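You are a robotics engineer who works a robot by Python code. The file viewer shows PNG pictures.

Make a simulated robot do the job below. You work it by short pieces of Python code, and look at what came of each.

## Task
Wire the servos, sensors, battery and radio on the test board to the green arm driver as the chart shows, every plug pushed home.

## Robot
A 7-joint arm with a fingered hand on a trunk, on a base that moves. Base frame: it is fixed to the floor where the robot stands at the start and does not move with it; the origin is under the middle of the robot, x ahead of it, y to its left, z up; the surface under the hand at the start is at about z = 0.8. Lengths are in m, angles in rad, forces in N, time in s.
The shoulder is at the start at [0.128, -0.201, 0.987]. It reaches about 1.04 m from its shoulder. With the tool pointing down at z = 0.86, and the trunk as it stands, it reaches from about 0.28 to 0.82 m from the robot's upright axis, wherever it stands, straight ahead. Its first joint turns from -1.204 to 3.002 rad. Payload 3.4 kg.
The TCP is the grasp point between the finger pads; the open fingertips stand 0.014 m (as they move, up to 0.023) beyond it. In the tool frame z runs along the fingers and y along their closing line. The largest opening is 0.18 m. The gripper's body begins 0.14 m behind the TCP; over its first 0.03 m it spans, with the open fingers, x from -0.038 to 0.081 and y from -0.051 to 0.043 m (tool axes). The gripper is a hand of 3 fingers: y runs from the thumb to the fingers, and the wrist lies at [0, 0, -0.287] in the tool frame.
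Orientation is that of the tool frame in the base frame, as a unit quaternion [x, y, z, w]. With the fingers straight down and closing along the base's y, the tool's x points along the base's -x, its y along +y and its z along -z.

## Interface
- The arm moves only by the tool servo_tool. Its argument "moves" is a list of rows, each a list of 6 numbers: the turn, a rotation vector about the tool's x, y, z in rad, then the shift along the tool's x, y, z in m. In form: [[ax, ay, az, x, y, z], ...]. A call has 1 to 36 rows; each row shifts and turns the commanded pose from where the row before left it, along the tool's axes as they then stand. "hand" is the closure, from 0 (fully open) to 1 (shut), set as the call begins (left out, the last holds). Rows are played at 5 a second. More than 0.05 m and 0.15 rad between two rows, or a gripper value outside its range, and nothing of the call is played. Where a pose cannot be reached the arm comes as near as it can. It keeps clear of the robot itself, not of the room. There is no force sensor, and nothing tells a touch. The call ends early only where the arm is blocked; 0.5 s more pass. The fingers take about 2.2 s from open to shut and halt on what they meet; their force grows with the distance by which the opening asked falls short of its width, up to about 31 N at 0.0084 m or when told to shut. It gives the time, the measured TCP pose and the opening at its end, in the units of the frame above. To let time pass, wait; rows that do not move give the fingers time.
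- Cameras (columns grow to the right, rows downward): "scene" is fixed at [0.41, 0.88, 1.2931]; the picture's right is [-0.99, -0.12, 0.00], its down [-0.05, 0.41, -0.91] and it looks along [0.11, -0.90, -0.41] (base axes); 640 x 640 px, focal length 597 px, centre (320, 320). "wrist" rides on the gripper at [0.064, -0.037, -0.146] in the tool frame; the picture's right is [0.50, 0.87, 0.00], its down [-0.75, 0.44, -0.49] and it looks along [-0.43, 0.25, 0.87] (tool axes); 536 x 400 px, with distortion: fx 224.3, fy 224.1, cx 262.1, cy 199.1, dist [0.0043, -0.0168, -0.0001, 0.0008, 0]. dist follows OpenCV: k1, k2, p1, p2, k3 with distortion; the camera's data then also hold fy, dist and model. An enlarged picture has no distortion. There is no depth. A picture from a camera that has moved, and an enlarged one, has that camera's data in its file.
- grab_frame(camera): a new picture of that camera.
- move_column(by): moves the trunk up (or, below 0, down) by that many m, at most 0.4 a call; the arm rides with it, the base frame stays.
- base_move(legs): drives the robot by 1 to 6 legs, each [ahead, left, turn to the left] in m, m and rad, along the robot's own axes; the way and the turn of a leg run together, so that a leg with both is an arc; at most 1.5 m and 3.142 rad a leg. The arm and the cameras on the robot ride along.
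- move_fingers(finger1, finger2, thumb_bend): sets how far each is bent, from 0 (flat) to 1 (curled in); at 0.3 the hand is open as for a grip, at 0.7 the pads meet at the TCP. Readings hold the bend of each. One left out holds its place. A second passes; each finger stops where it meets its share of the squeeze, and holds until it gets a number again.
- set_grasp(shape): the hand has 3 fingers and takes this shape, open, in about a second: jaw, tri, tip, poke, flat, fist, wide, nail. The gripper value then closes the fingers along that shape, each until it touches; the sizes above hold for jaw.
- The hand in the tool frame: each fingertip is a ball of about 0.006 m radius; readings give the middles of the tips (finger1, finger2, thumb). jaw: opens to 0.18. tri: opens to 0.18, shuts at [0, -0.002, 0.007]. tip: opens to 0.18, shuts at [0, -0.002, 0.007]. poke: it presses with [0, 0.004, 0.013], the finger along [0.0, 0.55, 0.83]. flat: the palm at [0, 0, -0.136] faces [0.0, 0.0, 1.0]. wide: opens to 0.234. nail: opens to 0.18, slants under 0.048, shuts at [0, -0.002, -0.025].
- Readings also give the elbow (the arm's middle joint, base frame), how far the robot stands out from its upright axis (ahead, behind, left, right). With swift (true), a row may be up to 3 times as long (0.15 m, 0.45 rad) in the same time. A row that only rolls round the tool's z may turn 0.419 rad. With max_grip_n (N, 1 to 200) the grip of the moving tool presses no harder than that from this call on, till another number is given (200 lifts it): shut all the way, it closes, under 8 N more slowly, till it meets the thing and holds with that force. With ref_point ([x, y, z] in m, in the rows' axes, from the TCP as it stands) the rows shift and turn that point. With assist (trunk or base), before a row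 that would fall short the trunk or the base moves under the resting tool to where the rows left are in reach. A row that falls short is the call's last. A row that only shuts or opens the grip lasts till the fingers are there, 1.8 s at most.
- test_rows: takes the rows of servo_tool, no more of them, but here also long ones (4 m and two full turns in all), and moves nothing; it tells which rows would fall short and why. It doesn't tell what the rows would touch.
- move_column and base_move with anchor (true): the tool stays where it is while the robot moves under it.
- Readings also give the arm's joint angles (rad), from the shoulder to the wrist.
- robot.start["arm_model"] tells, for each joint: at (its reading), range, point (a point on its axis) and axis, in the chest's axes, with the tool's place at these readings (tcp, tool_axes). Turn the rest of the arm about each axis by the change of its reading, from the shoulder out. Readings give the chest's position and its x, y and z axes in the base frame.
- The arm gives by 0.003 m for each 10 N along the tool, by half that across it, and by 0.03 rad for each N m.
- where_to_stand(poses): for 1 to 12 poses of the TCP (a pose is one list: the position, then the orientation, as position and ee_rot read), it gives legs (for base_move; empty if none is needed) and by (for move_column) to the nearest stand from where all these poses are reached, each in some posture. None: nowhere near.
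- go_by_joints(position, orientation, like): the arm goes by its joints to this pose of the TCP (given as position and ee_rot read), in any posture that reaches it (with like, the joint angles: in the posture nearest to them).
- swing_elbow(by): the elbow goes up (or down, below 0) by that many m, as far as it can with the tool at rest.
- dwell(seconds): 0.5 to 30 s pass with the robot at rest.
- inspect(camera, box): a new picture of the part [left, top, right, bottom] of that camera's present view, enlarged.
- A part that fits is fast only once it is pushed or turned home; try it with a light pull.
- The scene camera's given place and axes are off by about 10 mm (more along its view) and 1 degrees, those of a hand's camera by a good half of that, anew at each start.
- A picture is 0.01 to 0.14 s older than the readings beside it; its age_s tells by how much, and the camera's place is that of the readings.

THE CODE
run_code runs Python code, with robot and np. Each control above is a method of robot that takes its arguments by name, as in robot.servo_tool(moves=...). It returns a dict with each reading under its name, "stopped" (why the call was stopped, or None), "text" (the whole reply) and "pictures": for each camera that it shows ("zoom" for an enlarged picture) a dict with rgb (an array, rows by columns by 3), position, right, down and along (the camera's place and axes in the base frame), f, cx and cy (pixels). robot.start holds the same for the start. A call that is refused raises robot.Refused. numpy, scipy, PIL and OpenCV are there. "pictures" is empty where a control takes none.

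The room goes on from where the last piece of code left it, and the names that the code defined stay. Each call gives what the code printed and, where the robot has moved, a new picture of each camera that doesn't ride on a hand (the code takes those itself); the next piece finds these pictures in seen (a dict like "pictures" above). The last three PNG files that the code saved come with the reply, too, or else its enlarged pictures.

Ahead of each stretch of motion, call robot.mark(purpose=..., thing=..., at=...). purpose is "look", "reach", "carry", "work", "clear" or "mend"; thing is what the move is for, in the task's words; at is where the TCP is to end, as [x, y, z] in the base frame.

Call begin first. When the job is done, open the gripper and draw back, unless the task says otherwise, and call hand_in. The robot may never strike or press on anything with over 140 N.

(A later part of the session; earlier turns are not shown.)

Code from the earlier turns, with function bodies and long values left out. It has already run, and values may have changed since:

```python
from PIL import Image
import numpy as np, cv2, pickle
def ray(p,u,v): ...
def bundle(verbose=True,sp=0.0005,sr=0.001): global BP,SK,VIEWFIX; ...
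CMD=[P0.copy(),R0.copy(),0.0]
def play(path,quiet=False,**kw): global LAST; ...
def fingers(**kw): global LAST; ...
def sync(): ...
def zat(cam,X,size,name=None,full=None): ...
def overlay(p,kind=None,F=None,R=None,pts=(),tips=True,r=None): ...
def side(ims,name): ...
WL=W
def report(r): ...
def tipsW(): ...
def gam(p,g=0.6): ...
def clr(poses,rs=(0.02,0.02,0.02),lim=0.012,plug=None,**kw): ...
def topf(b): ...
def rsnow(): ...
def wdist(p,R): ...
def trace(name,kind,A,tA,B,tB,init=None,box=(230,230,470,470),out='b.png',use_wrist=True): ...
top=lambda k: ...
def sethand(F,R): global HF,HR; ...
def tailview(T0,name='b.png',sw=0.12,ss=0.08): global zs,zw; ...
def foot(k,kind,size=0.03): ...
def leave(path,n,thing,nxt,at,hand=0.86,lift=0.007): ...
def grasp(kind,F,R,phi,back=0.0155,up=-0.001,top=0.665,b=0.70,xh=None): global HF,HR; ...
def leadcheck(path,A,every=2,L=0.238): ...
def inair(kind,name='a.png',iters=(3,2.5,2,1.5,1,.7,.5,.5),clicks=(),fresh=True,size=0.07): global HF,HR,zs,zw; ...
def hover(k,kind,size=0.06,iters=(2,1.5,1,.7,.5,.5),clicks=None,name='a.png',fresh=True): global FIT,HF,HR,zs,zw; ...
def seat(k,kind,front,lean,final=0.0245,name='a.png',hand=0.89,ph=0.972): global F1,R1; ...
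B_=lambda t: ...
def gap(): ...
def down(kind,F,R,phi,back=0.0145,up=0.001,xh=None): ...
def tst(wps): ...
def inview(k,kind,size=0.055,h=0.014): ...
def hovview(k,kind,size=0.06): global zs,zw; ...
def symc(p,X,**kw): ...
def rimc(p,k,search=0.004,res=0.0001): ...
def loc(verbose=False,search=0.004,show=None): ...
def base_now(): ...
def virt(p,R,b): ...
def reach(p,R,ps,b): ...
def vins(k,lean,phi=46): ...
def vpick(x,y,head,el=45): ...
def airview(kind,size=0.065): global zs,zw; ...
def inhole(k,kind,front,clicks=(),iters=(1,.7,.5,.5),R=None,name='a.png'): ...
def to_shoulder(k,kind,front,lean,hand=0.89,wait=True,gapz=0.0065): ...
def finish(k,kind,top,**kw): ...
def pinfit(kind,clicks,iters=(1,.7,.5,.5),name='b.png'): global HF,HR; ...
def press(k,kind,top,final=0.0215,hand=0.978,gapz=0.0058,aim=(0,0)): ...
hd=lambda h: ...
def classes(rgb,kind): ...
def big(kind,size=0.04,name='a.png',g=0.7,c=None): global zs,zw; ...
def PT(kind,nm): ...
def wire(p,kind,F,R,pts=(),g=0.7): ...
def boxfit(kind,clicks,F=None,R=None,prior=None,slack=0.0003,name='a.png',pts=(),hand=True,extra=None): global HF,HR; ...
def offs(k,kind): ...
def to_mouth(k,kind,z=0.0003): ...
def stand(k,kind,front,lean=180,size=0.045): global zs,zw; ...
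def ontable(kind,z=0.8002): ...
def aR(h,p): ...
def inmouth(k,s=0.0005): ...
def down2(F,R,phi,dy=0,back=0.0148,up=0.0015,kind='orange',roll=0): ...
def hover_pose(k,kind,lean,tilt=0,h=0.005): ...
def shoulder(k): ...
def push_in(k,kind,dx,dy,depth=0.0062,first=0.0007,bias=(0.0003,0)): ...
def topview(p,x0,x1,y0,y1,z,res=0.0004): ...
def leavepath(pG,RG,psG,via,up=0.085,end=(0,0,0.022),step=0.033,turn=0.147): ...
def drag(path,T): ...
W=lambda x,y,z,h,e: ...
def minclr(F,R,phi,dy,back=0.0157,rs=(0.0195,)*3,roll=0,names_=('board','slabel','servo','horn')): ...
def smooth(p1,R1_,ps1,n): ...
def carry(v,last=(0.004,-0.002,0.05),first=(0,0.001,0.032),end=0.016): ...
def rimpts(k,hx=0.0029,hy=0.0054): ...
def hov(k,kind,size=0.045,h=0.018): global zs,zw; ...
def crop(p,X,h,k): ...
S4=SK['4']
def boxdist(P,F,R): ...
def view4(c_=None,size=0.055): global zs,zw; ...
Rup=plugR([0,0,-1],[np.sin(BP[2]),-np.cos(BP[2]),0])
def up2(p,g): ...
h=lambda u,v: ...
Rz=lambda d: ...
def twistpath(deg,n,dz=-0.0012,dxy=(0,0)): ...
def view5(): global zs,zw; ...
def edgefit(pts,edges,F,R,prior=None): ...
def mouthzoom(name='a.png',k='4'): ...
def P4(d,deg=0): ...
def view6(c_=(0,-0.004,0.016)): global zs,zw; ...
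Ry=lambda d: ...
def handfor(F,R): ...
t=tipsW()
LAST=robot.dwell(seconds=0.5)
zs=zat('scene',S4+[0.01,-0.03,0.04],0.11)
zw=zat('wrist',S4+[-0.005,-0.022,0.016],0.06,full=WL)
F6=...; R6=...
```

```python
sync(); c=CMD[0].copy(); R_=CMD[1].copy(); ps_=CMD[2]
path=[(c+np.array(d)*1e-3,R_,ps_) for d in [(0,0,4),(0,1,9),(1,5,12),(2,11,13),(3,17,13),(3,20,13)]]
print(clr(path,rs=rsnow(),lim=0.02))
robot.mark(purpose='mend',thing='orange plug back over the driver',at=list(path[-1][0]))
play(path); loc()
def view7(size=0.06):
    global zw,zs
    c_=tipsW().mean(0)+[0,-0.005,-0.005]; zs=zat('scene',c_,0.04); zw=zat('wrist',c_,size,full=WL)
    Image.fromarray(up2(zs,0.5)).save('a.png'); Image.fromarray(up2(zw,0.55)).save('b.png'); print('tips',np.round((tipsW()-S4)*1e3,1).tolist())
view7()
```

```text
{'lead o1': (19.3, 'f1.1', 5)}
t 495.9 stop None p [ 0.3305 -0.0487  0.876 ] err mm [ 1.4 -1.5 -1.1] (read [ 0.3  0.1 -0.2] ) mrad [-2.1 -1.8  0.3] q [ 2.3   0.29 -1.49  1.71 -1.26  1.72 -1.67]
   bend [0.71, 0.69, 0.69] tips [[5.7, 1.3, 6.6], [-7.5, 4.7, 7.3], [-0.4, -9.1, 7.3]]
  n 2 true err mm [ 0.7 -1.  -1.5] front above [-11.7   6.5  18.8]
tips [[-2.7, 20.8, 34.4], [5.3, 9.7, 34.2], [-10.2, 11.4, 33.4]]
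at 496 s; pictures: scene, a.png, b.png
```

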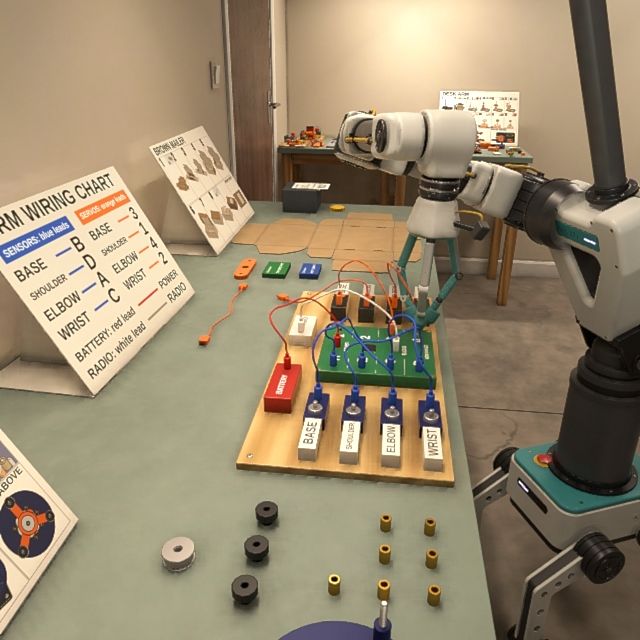

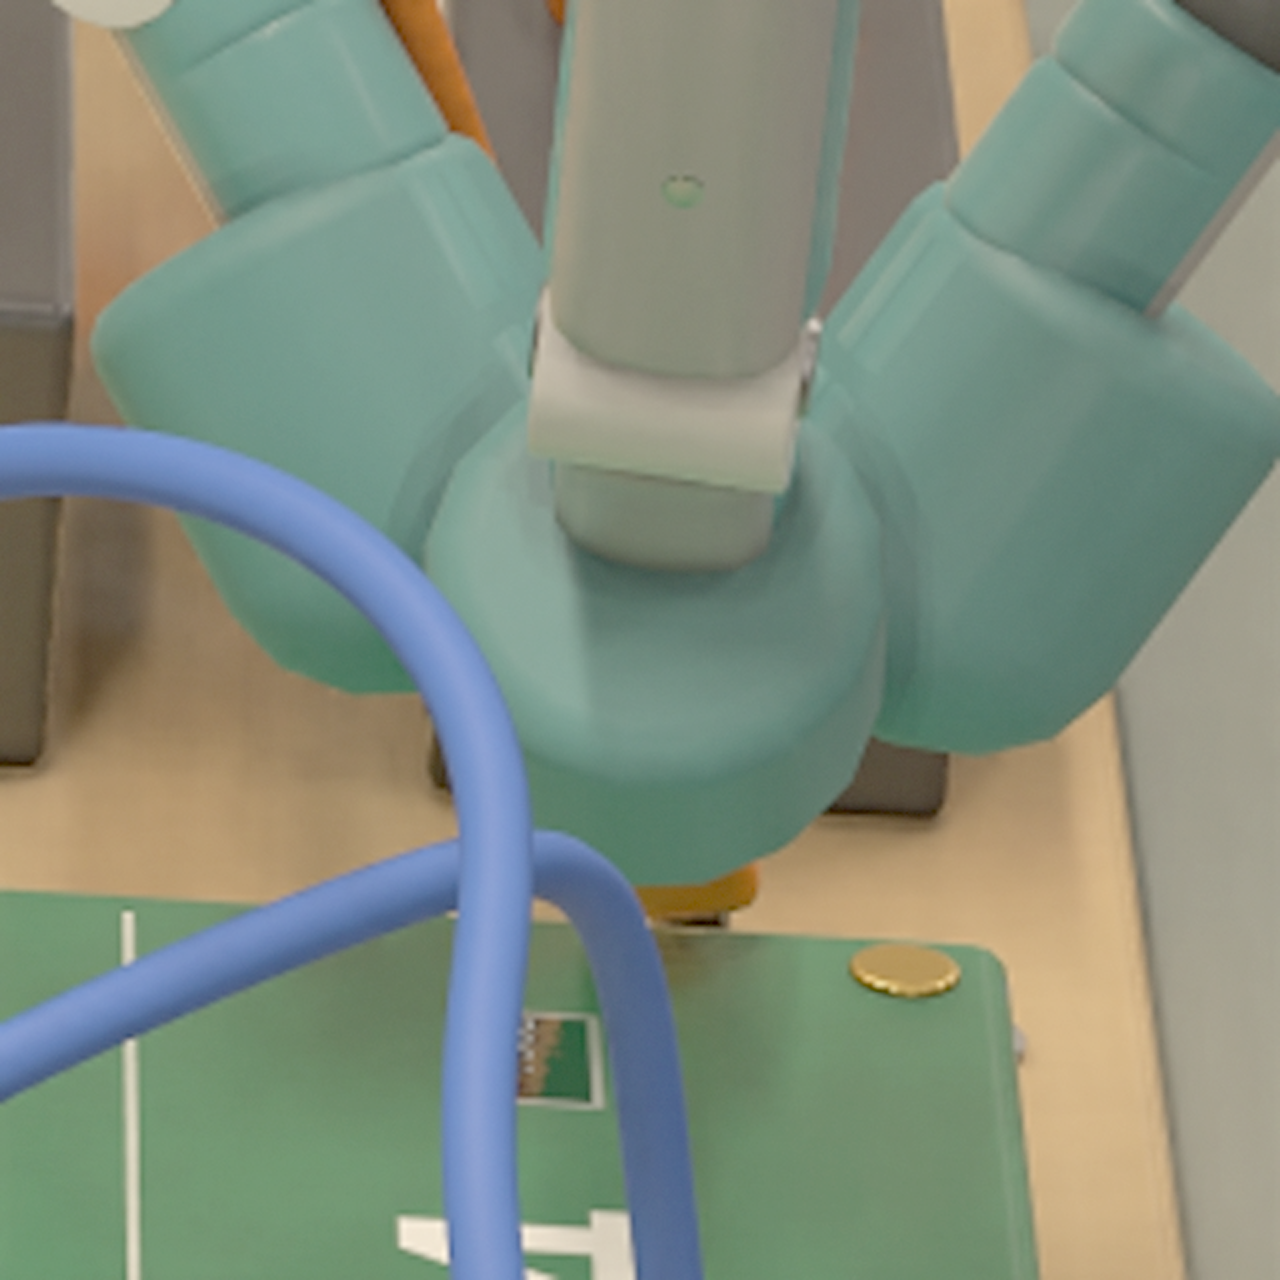

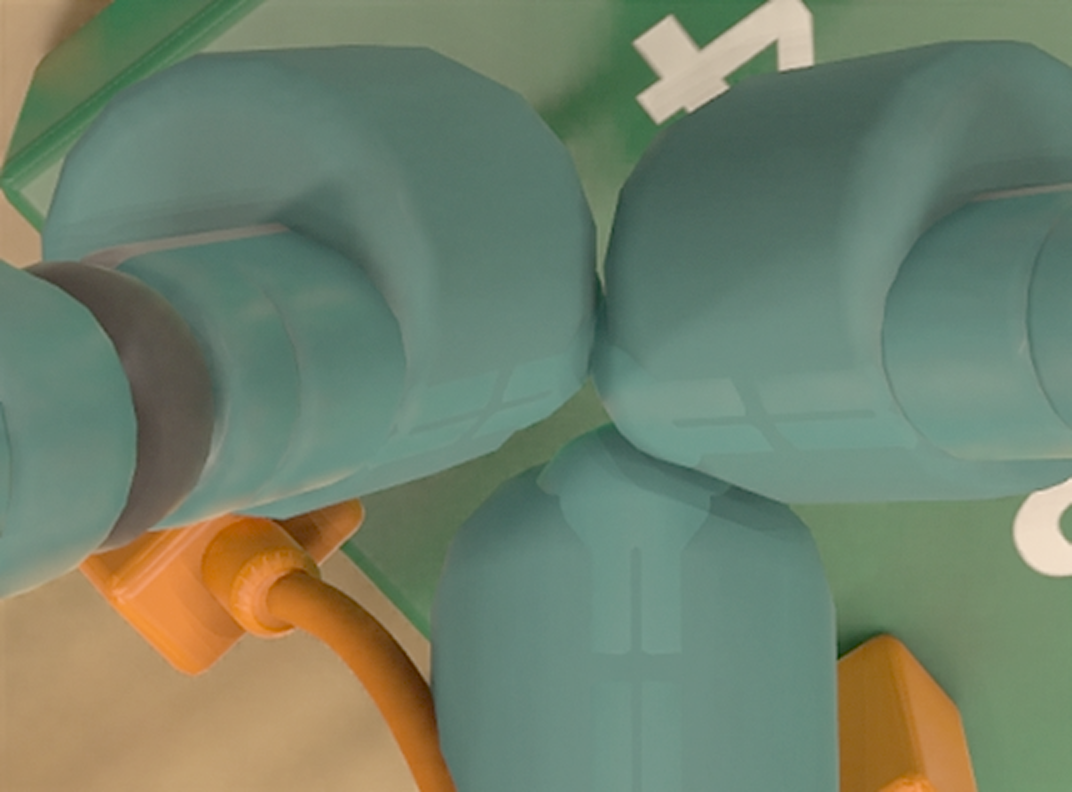

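```python
F6,R6=edgefit([('w','rt2',h(108,592)),('w','rb2',h(190,677)),('w','rb1',h(365,512)),('w','B',h(278,594)),('s','ft1',h(756,903))],[('w','rt2','ft2',h(80,565)),('w','rt1','rt2',h(185,522)),('s','ft1','fb1',h(650,920))],S4+[-0.008,-0.02,0.002],Rz(-10)@Ry(5)@Rup)
sh=shoulder('4'); print('tongue',(F6+R6[:,2]*0.007-S4)*1e3); print(R6)
Image.fromarray(up2(WL,0.7)).save('c.png'); p=zat('scene',S4+[0.03,-0.04,0.06],0.2); Image.fromarray(up2(p,0.7)).save('b.png')
```

```text
res [-0.   0.3 -0.3 -0.2  0.1 -0.2 -0.1 -0.  -0.   0.1 -0.1  0.2 -0.2]
front [ -8.4483 -21.7057   4.9768] shoulder [ -3.0561 -14.3189  22.7633] tips [[-2.7, 20.8, 34.4], [5.3, 9.7, 34.2], [-10.2, 11.4, 33.4]] tcp [-2.1776 15.1069 41.0833]
tongue [-10.3355 -24.2911  -1.2485]
[[-0.0408 -0.9621 -0.2696]
 [-0.9183  0.1425 -0.3693]
 [ 0.3938  0.2325 -0.8893]]
at 496 s; pictures: a.png, c.png, b.png
```

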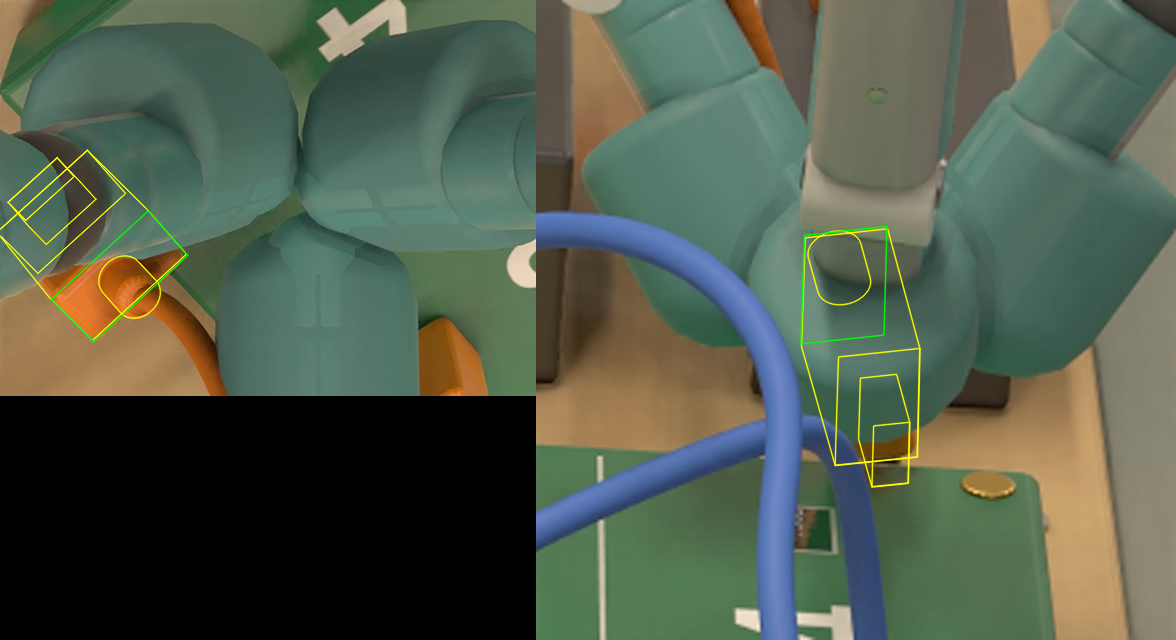

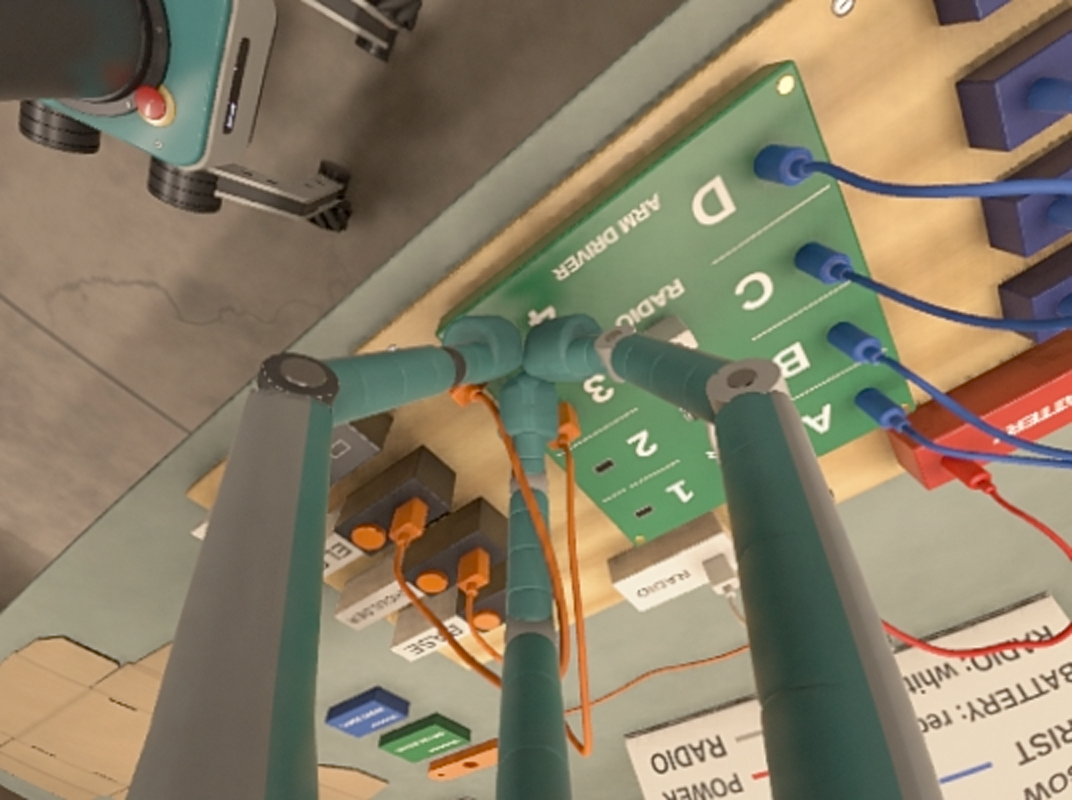

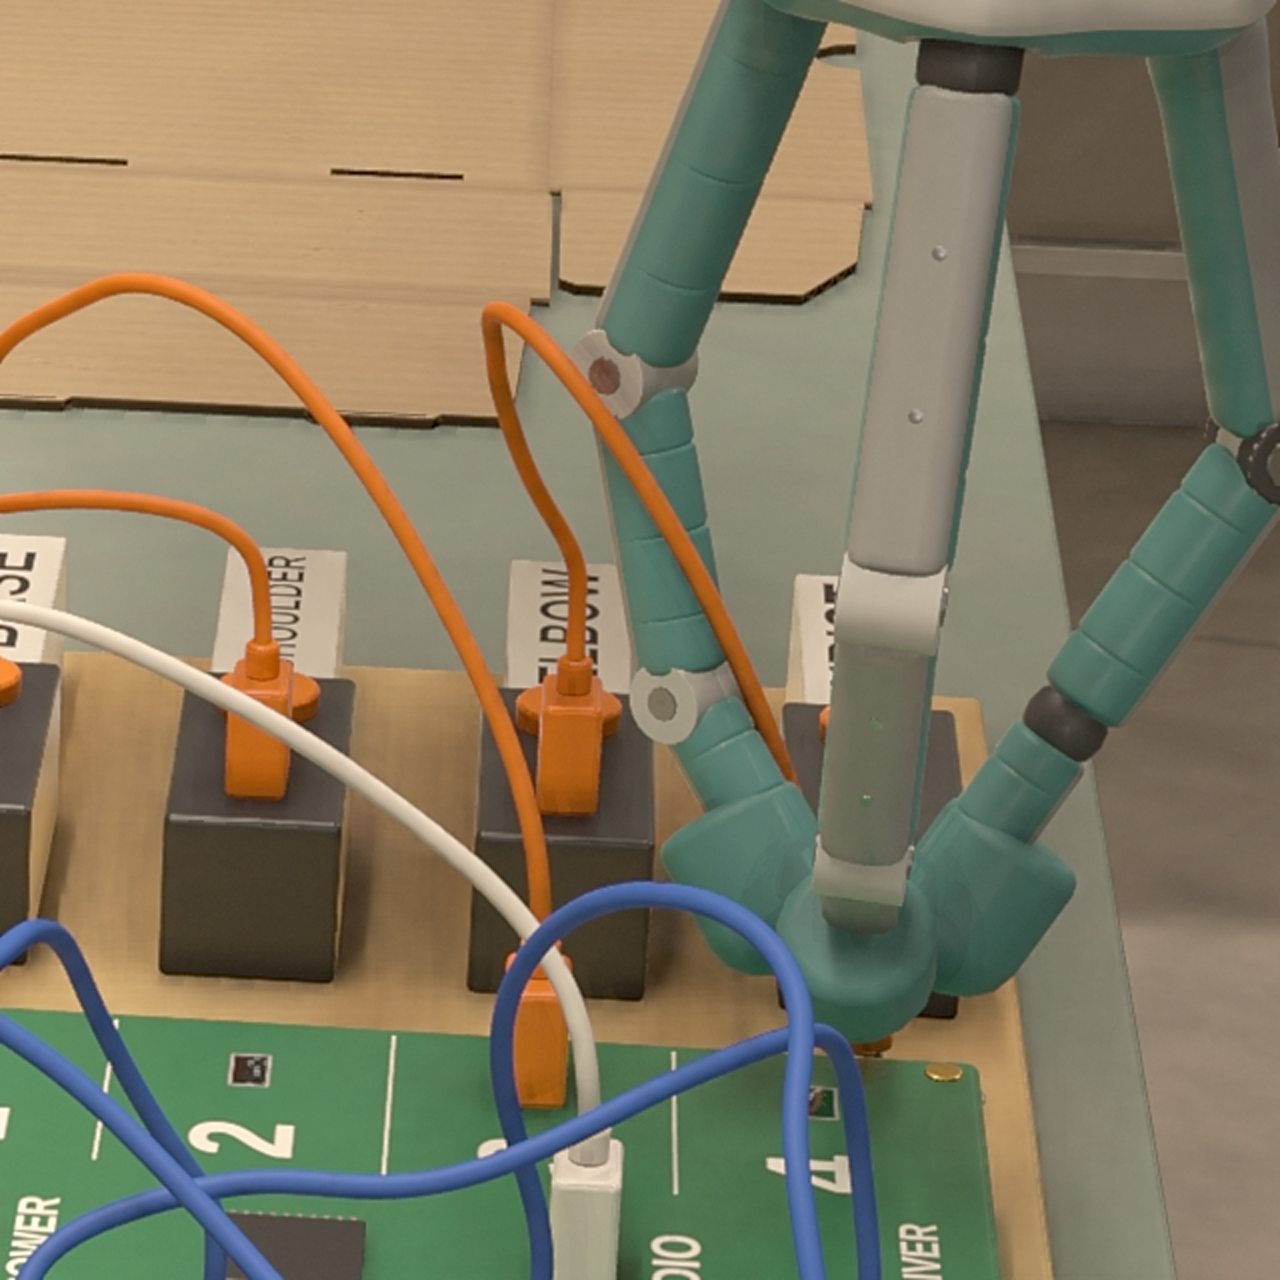

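```python
sync(); R_=CMD[1].copy(); ps_=CMD[2]
path=[P4(d) for d in [(-1.5,12,43),(0,5,45),(1,-4,46),(1,-12,46),(1,-17,46)]]
print(clr(path,rs=(0.016,)*3,lim=0.02))
robot.mark(purpose='mend',thing='orange lead above its plug',at=list(path[-1][0]))
play(path,hand=0.895); loc(); view7(0.06); Image.fromarray(up2(WL,0.7)).save('c.png')
```

```text
{'lead o1': (14.0, 'f1.1', 0)}
t 497.4 stop None p [ 0.334  -0.0804  0.8829] err mm [ 1.  -0.   2.5] (read [-1.3  0.6  2.8] ) mrad [ 0.7 -0.2 -2.3] q [ 2.3   0.37 -1.47  1.79 -1.25  1.74 -1.66]
   bend [0.66, 0.66, 0.66] tips [[14.3, 7.9, 6.4], [-12.4, 8.4, 7.1], [0.1, -15.8, 6.7]]
  n 4 true err mm [-1.2  1.2  1.5] front above [ -9.8 -24.4  25.2]
tips [[2.3, 0.3, 41.0], [12.4, -24.4, 41.0], [-14.7, -21.5, 40.2]]
at 498 s; pictures: scene, a.png, b.png, c.png
```

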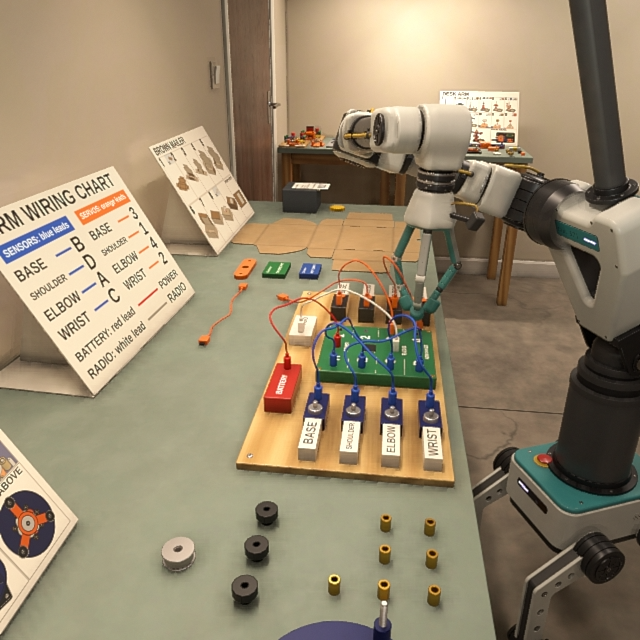

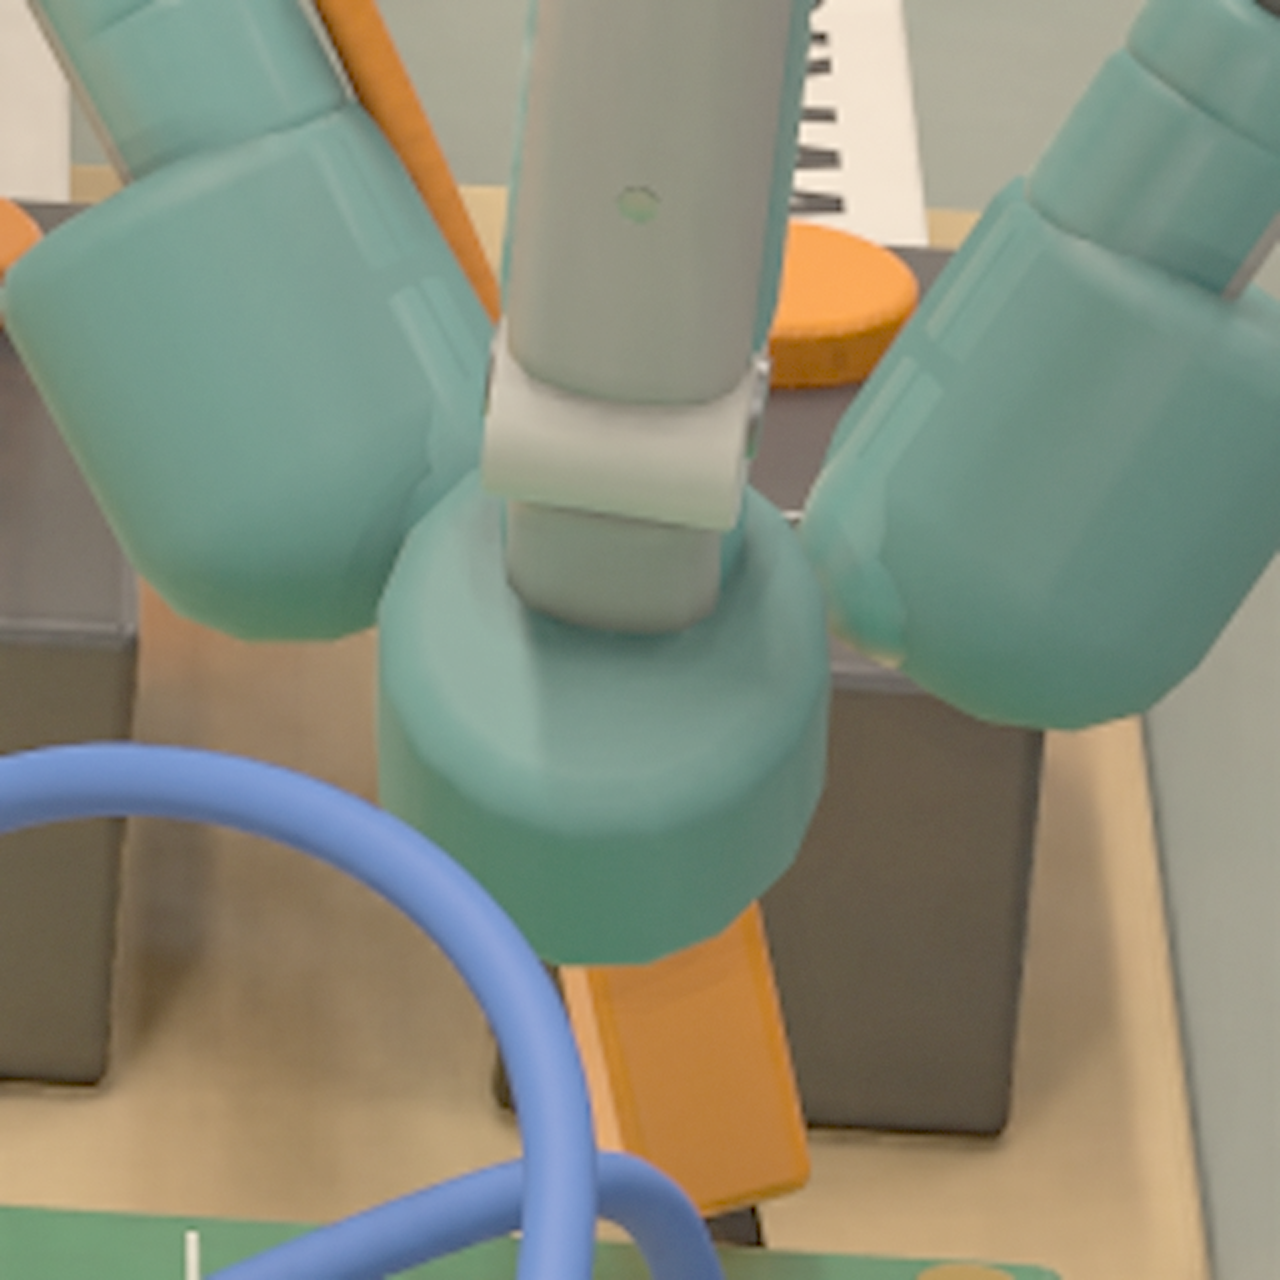

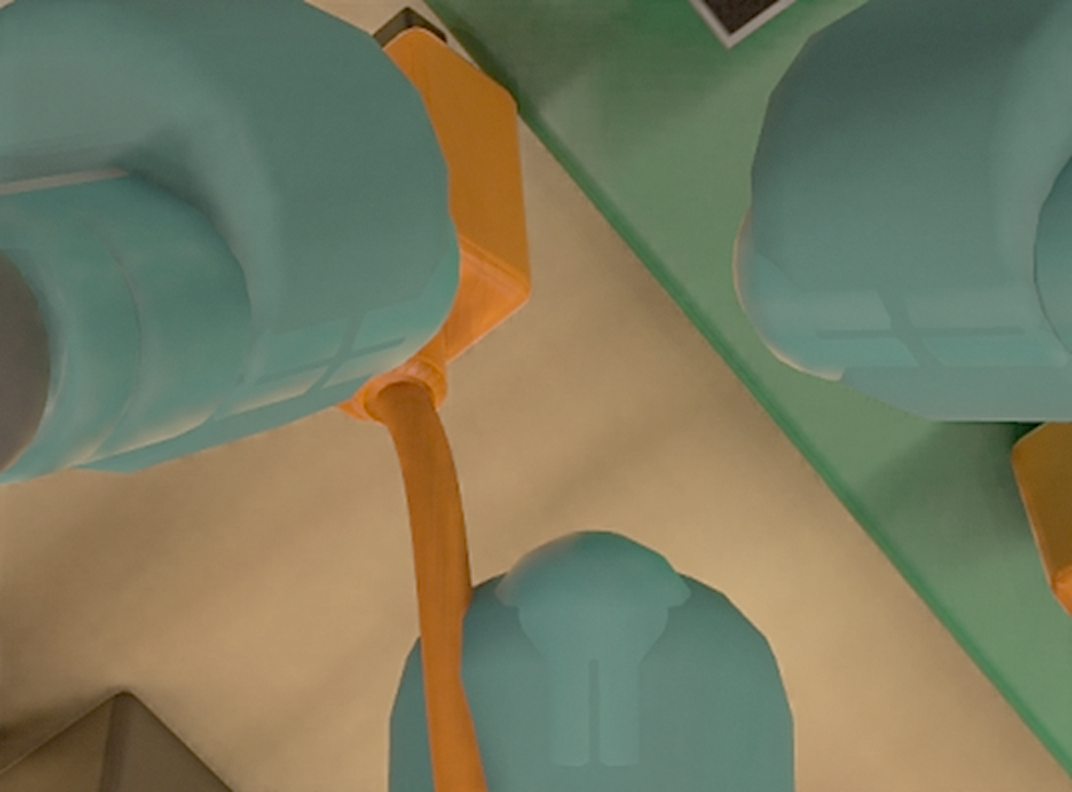

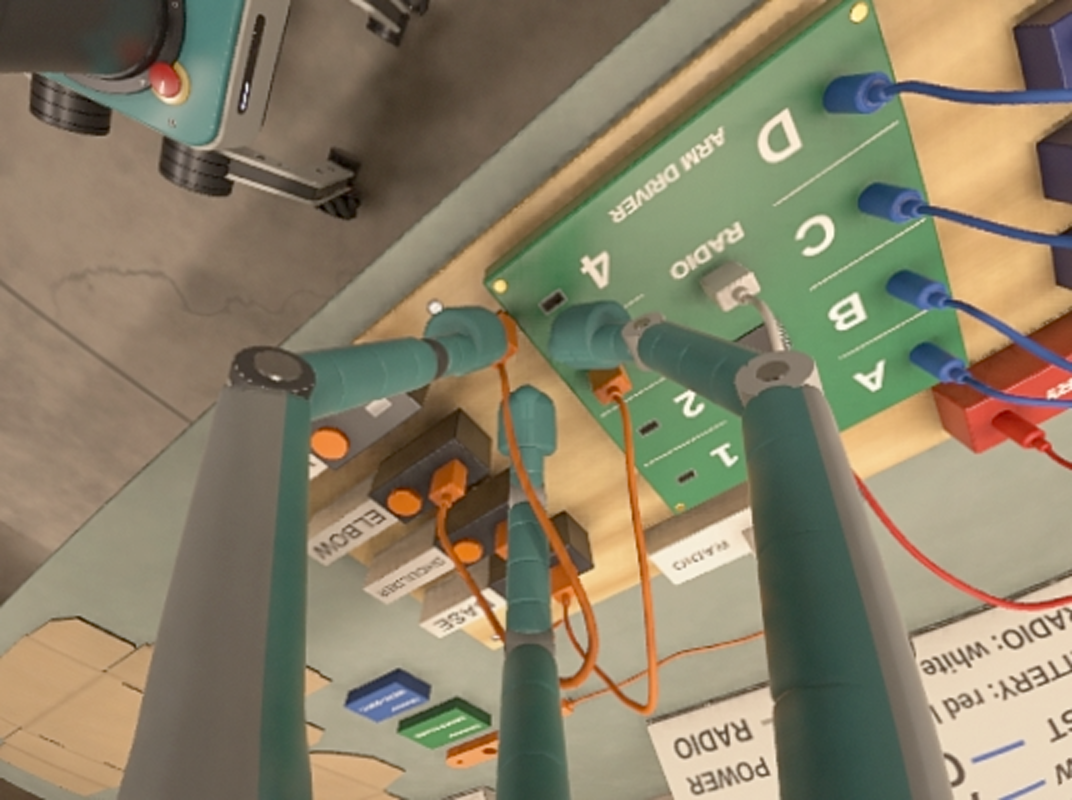

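```python
F6,R6=edgefit([('w','ft1',h(415,27)),('w','fb1',h(518,100)),('w','rb1',h(530,295)),('w','B',h(402,400)),('s','ft1',h(808,1182))],[('w','rt1','rb1',h(465,243)),('s','ft1','fb1',h(710,1215)),('s','ft1','rt1',h(757,910)),('s','fb1','rb1',h(598,975)),('s','fb1','rb1',h(632,1150)),('s','fb2','rb2',h(562,970))],F6,Rz(0)@Ry(12)@Rup)
sh=shoulder('4'); print('tongue',(F6+R6[:,2]*0.007-S4)*1e3); print(R6); print('fb1',(F6+R6@np.array(PT('orange','fb1'))-S4)*1e3,'B',(F6-0.0255*R6[:,2]-S4)*1e3)
def cable3(wpts,spts,pw,ps):
    # for each scene point: nearest wrist ray along the wrist polyline
    Wp=np.concatenate([np.linspace(wpts[i],wpts[i+1],40) for i in range(len(wpts)-1)]); out=[]
    for s in spts:
        o1,d1=ray(ps,*s); best=None
        for w in Wp:
            o2,d2=ray(pw,*w); n=np.cross(d1,d2); dist=abs((o2-o1)@n)/np.linalg.norm(n)
            if best is None or dist<best[0]:
                t=np.linalg.lstsq(np.c_[d1,-d2],o2-o1,rcond=None)[0]; best=(dist,o1+d1*t[0])
        out.append(np.r_[(best[1]-S4)*1e3,best[0]*1e3])
    return np.round(out,1)
print(cable3([h(402,400),h(428,480),h(443,600),h(452,720),h(460,790)],[h(478,300),h(420,185),h(345,20)],zw,zs))
```

```text
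res [ 0.2  0.2 -0.3 -0.3  0.2 -0.1  0.  -0.1 -0.4  0.3 -0.3 -0.3  0.5 -0.4 -0.4 -0.1]
front [ -6.499  -26.5409   0.1286] shoulder [ -1.6183 -29.2757  19.3302] tips [[2.3, 0.3, 41.0], [12.4, -24.4, 41.0], [-14.7, -21.5, 40.2]] tcp [ -0.223  -15.8277  47.4846]
tongue [ -8.2072 -25.5837  -6.5919]
[[ 0.1329 -0.9606 -0.244 ]
 [-0.976  -0.1697  0.1367]
 [-0.1728  0.22   -0.9601]]
fb1 [ -3.4434 -18.4184   0.8734] B [ -0.2761 -30.0278  24.6106]
[[  8.9 -33.3  48.9   0. ]
 [ 12.4 -34.3  55.1   4.2]
 [ 17.1 -34.6  64.5  13. ]]
at 498 s; pictures: a.png
```

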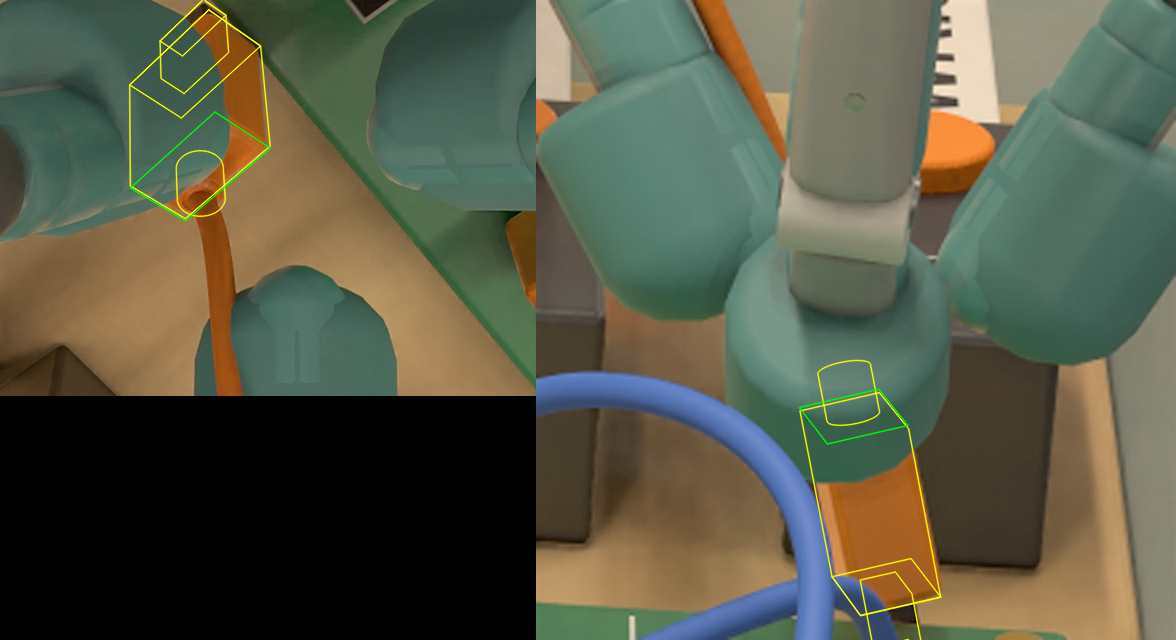

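```python
sync(); R_=CMD[1].copy(); ps_=CMD[2]
path=[P4((1.0,-20,46),3),P4((2.5,-26,43.5),7),P4((3.5,-31,41),10),P4((4,-33.5,39.5),12)]
print(clr(path,rs=(0.016,)*3,lim=0.02))
robot.mark(purpose='mend',thing='orange lead above its plug',at=list(path[-1][0]))
play(path); loc(); view7(0.06); Image.fromarray(up2(WL,0.7)).save('c.png')
```

```text
{}
t 498.9 stop None p [ 0.3364 -0.0976  0.8746] err mm [ 0.4 -0.7  0.7] (read [-0.2  0.6  1.4] ) mrad [ 2.8  2.8 -4.8] q [ 2.26  0.42 -1.46  1.84 -1.27  1.73 -1.87]
   bend [0.66, 0.66, 0.66] tips [[14.3, 7.9, 6.4], [-12.4, 8.4, 7.1], [0.1, -15.8, 6.7]]
  n 2 true err mm [-1.  -0.   0.5] front above [ -4.7 -43.8  17.7]
tips [[2.1, -17.2, 33.6], [17.1, -39.3, 33.4], [-10.0, -42.0, 32.7]]
at 499 s; pictures: scene, a.png, b.png, c.png
```

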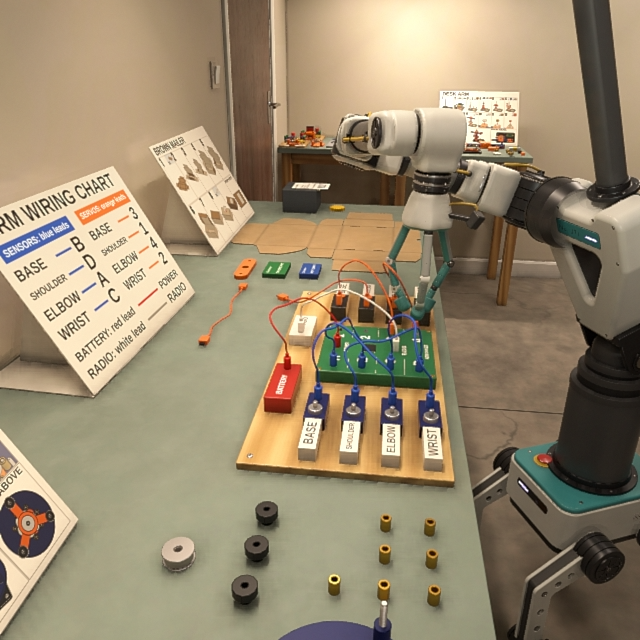

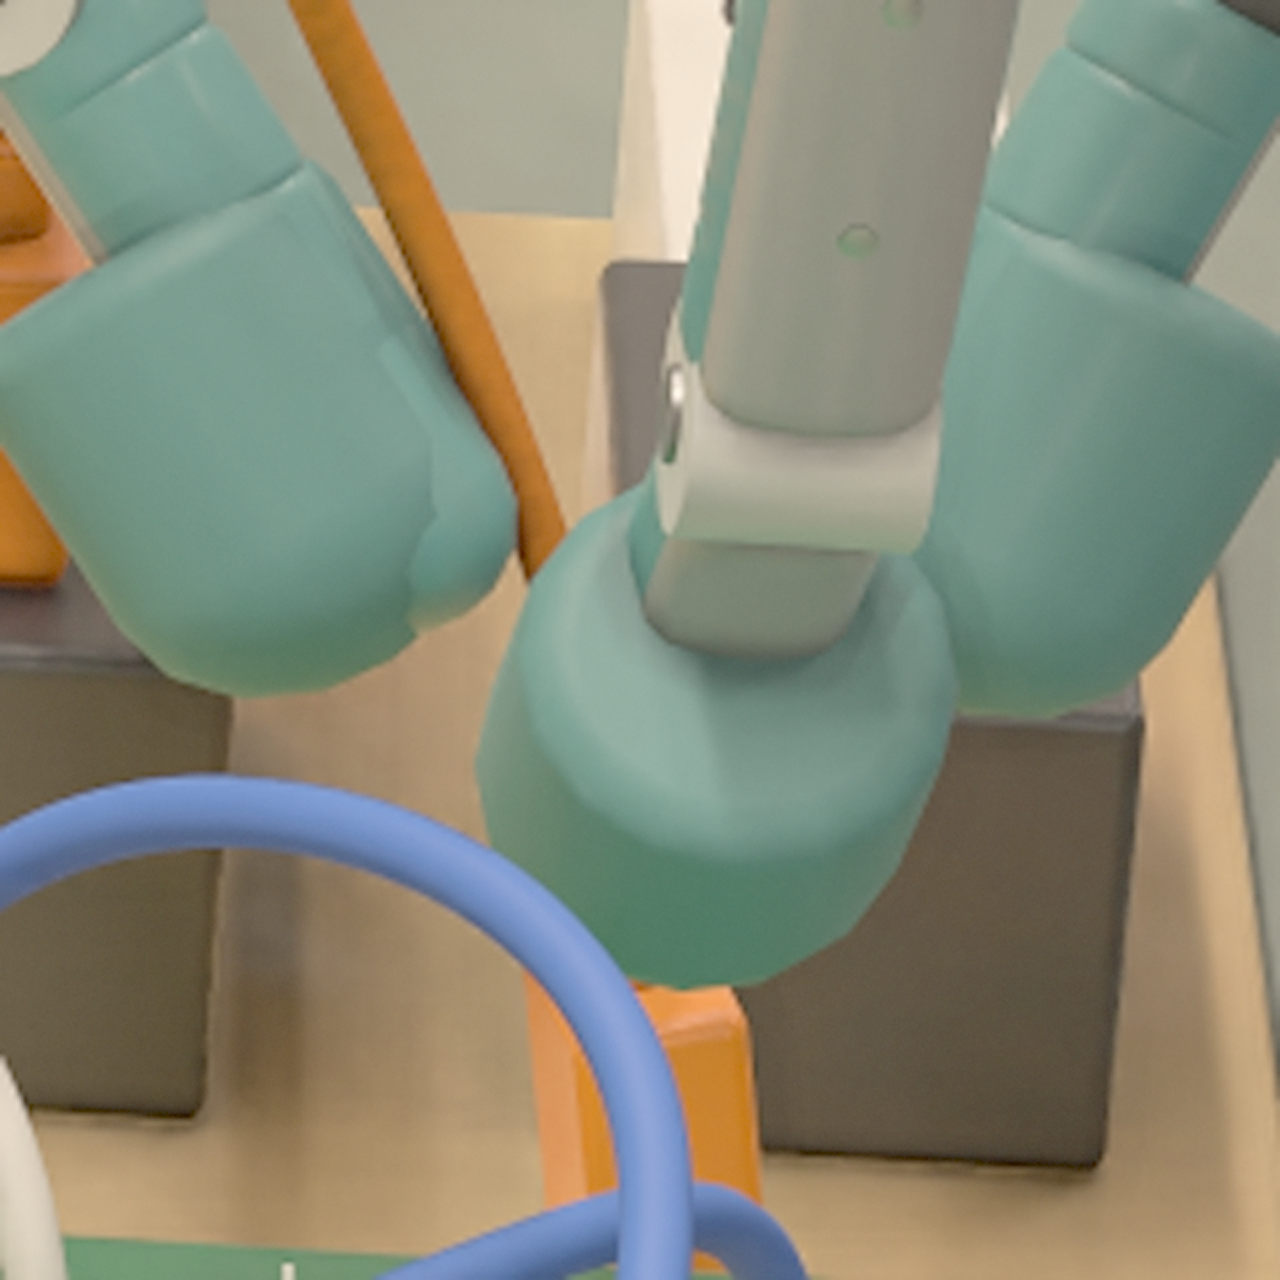

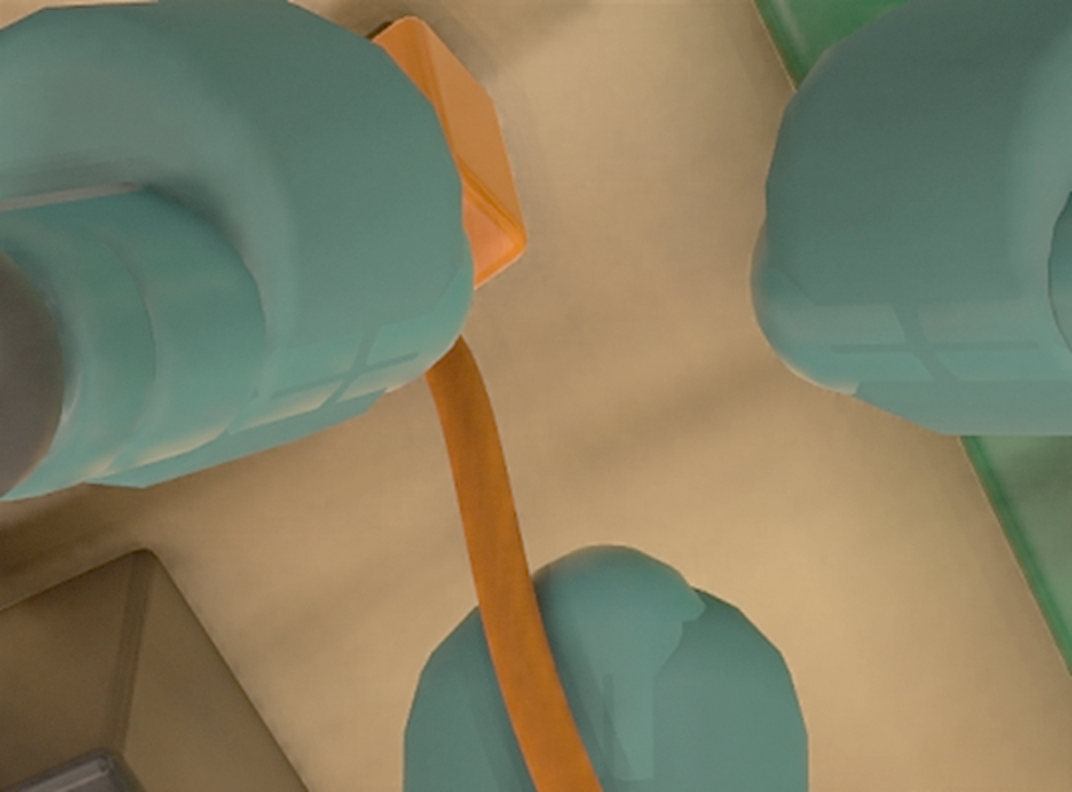

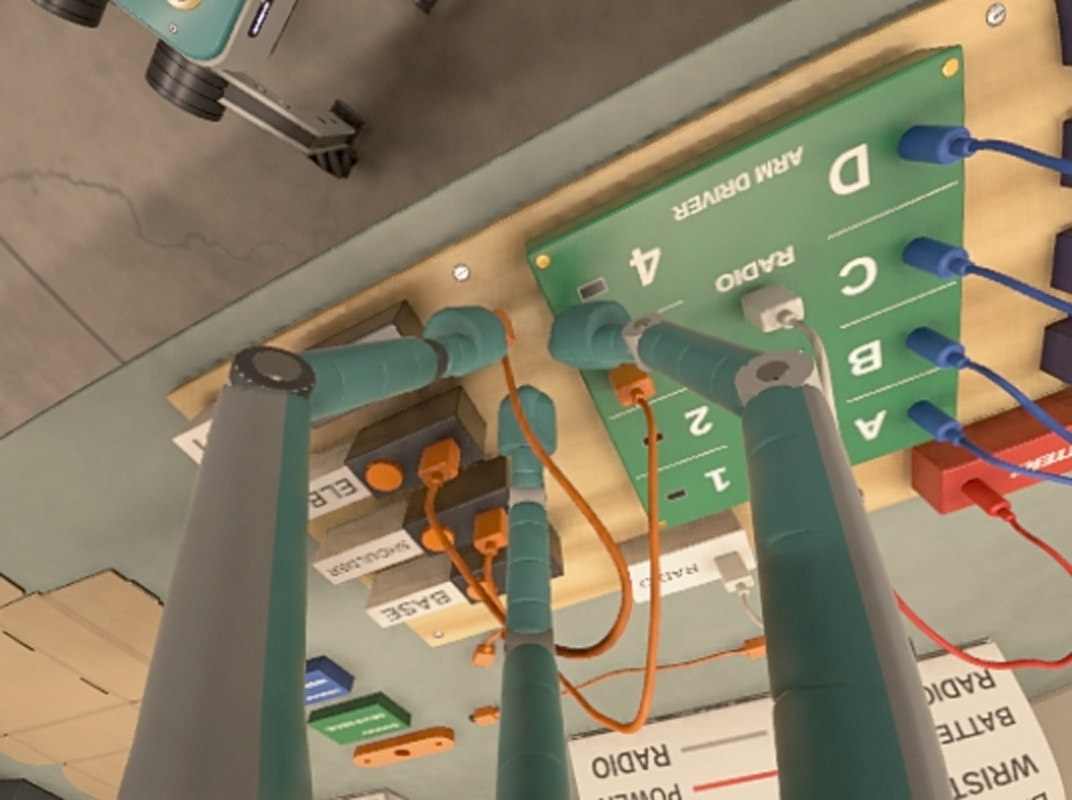

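```python
F6,R6=edgefit([('w','ft1',h(412,15)),('w','fb1',h(490,92)),('w','rb1',h(527,247)),('s','rt1',h(748,1025))],[('w','rt1','rb1',h(465,178)),('w','rb1','rb2',h(478,288)),('s','ft1','rt1',h(762,1190)),('s','rb1','fb1',h(585,1180)),('s','fb2','rb2',h(530,1000)),('s','fb2','rb2',h(546,1200)),('s','rt1','rb1',h(675,1042))],S4+[0,-0.04,-0.015],Rz(15)@Rup)
sh=shoulder('4'); print('tongue',(F6+R6[:,2]*0.007-S4)*1e3); print(R6); print('B',(F6-0.0255*R6[:,2]-S4)*1e3)
print(cable3([h(447,355),h(475,450),h(505,590),h(540,720),h(565,790)],[h(548,545),h(500,440),h(440,310),h(385,160)],zw,zs))
ps2=zat('scene',S4+[0.03,-0.05,0.055],0.17); Image.fromarray(up2(ps2,0.7)).save('b.png')
```

```text
res [ 0.  -0.1  0.   0.2  0.1 -0.4 -0.8 -0.   0.  -0.5  0.7  0.9  0.1 -0.1 -0.3]
front [ -1.0743 -48.3216 -15.4095] shoulder [  2.1453 -47.245    4.3002] tips [[2.1, -17.2, 33.6], [17.1, -39.3, 33.4], [-10.0, -42.0, 32.7]] tcp [  3.0075 -33.5098  39.9509]
tongue [ -2.2012 -48.6984 -22.308 ]
[[ 0.2067 -0.9651 -0.161 ]
 [-0.9782 -0.2005 -0.0538]
 [ 0.0197  0.1686 -0.9855]]
B [  3.0306 -46.9489   9.7204]
[[  8.6 -43.5  31.8   0.1]
 [ 11.7 -43.6  38.    0. ]
 [ 15.5 -43.4  45.7   0. ]
 [ 19.1 -44.1  54.2   6.6]]
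at 499 s; pictures: a.png, b.png
```

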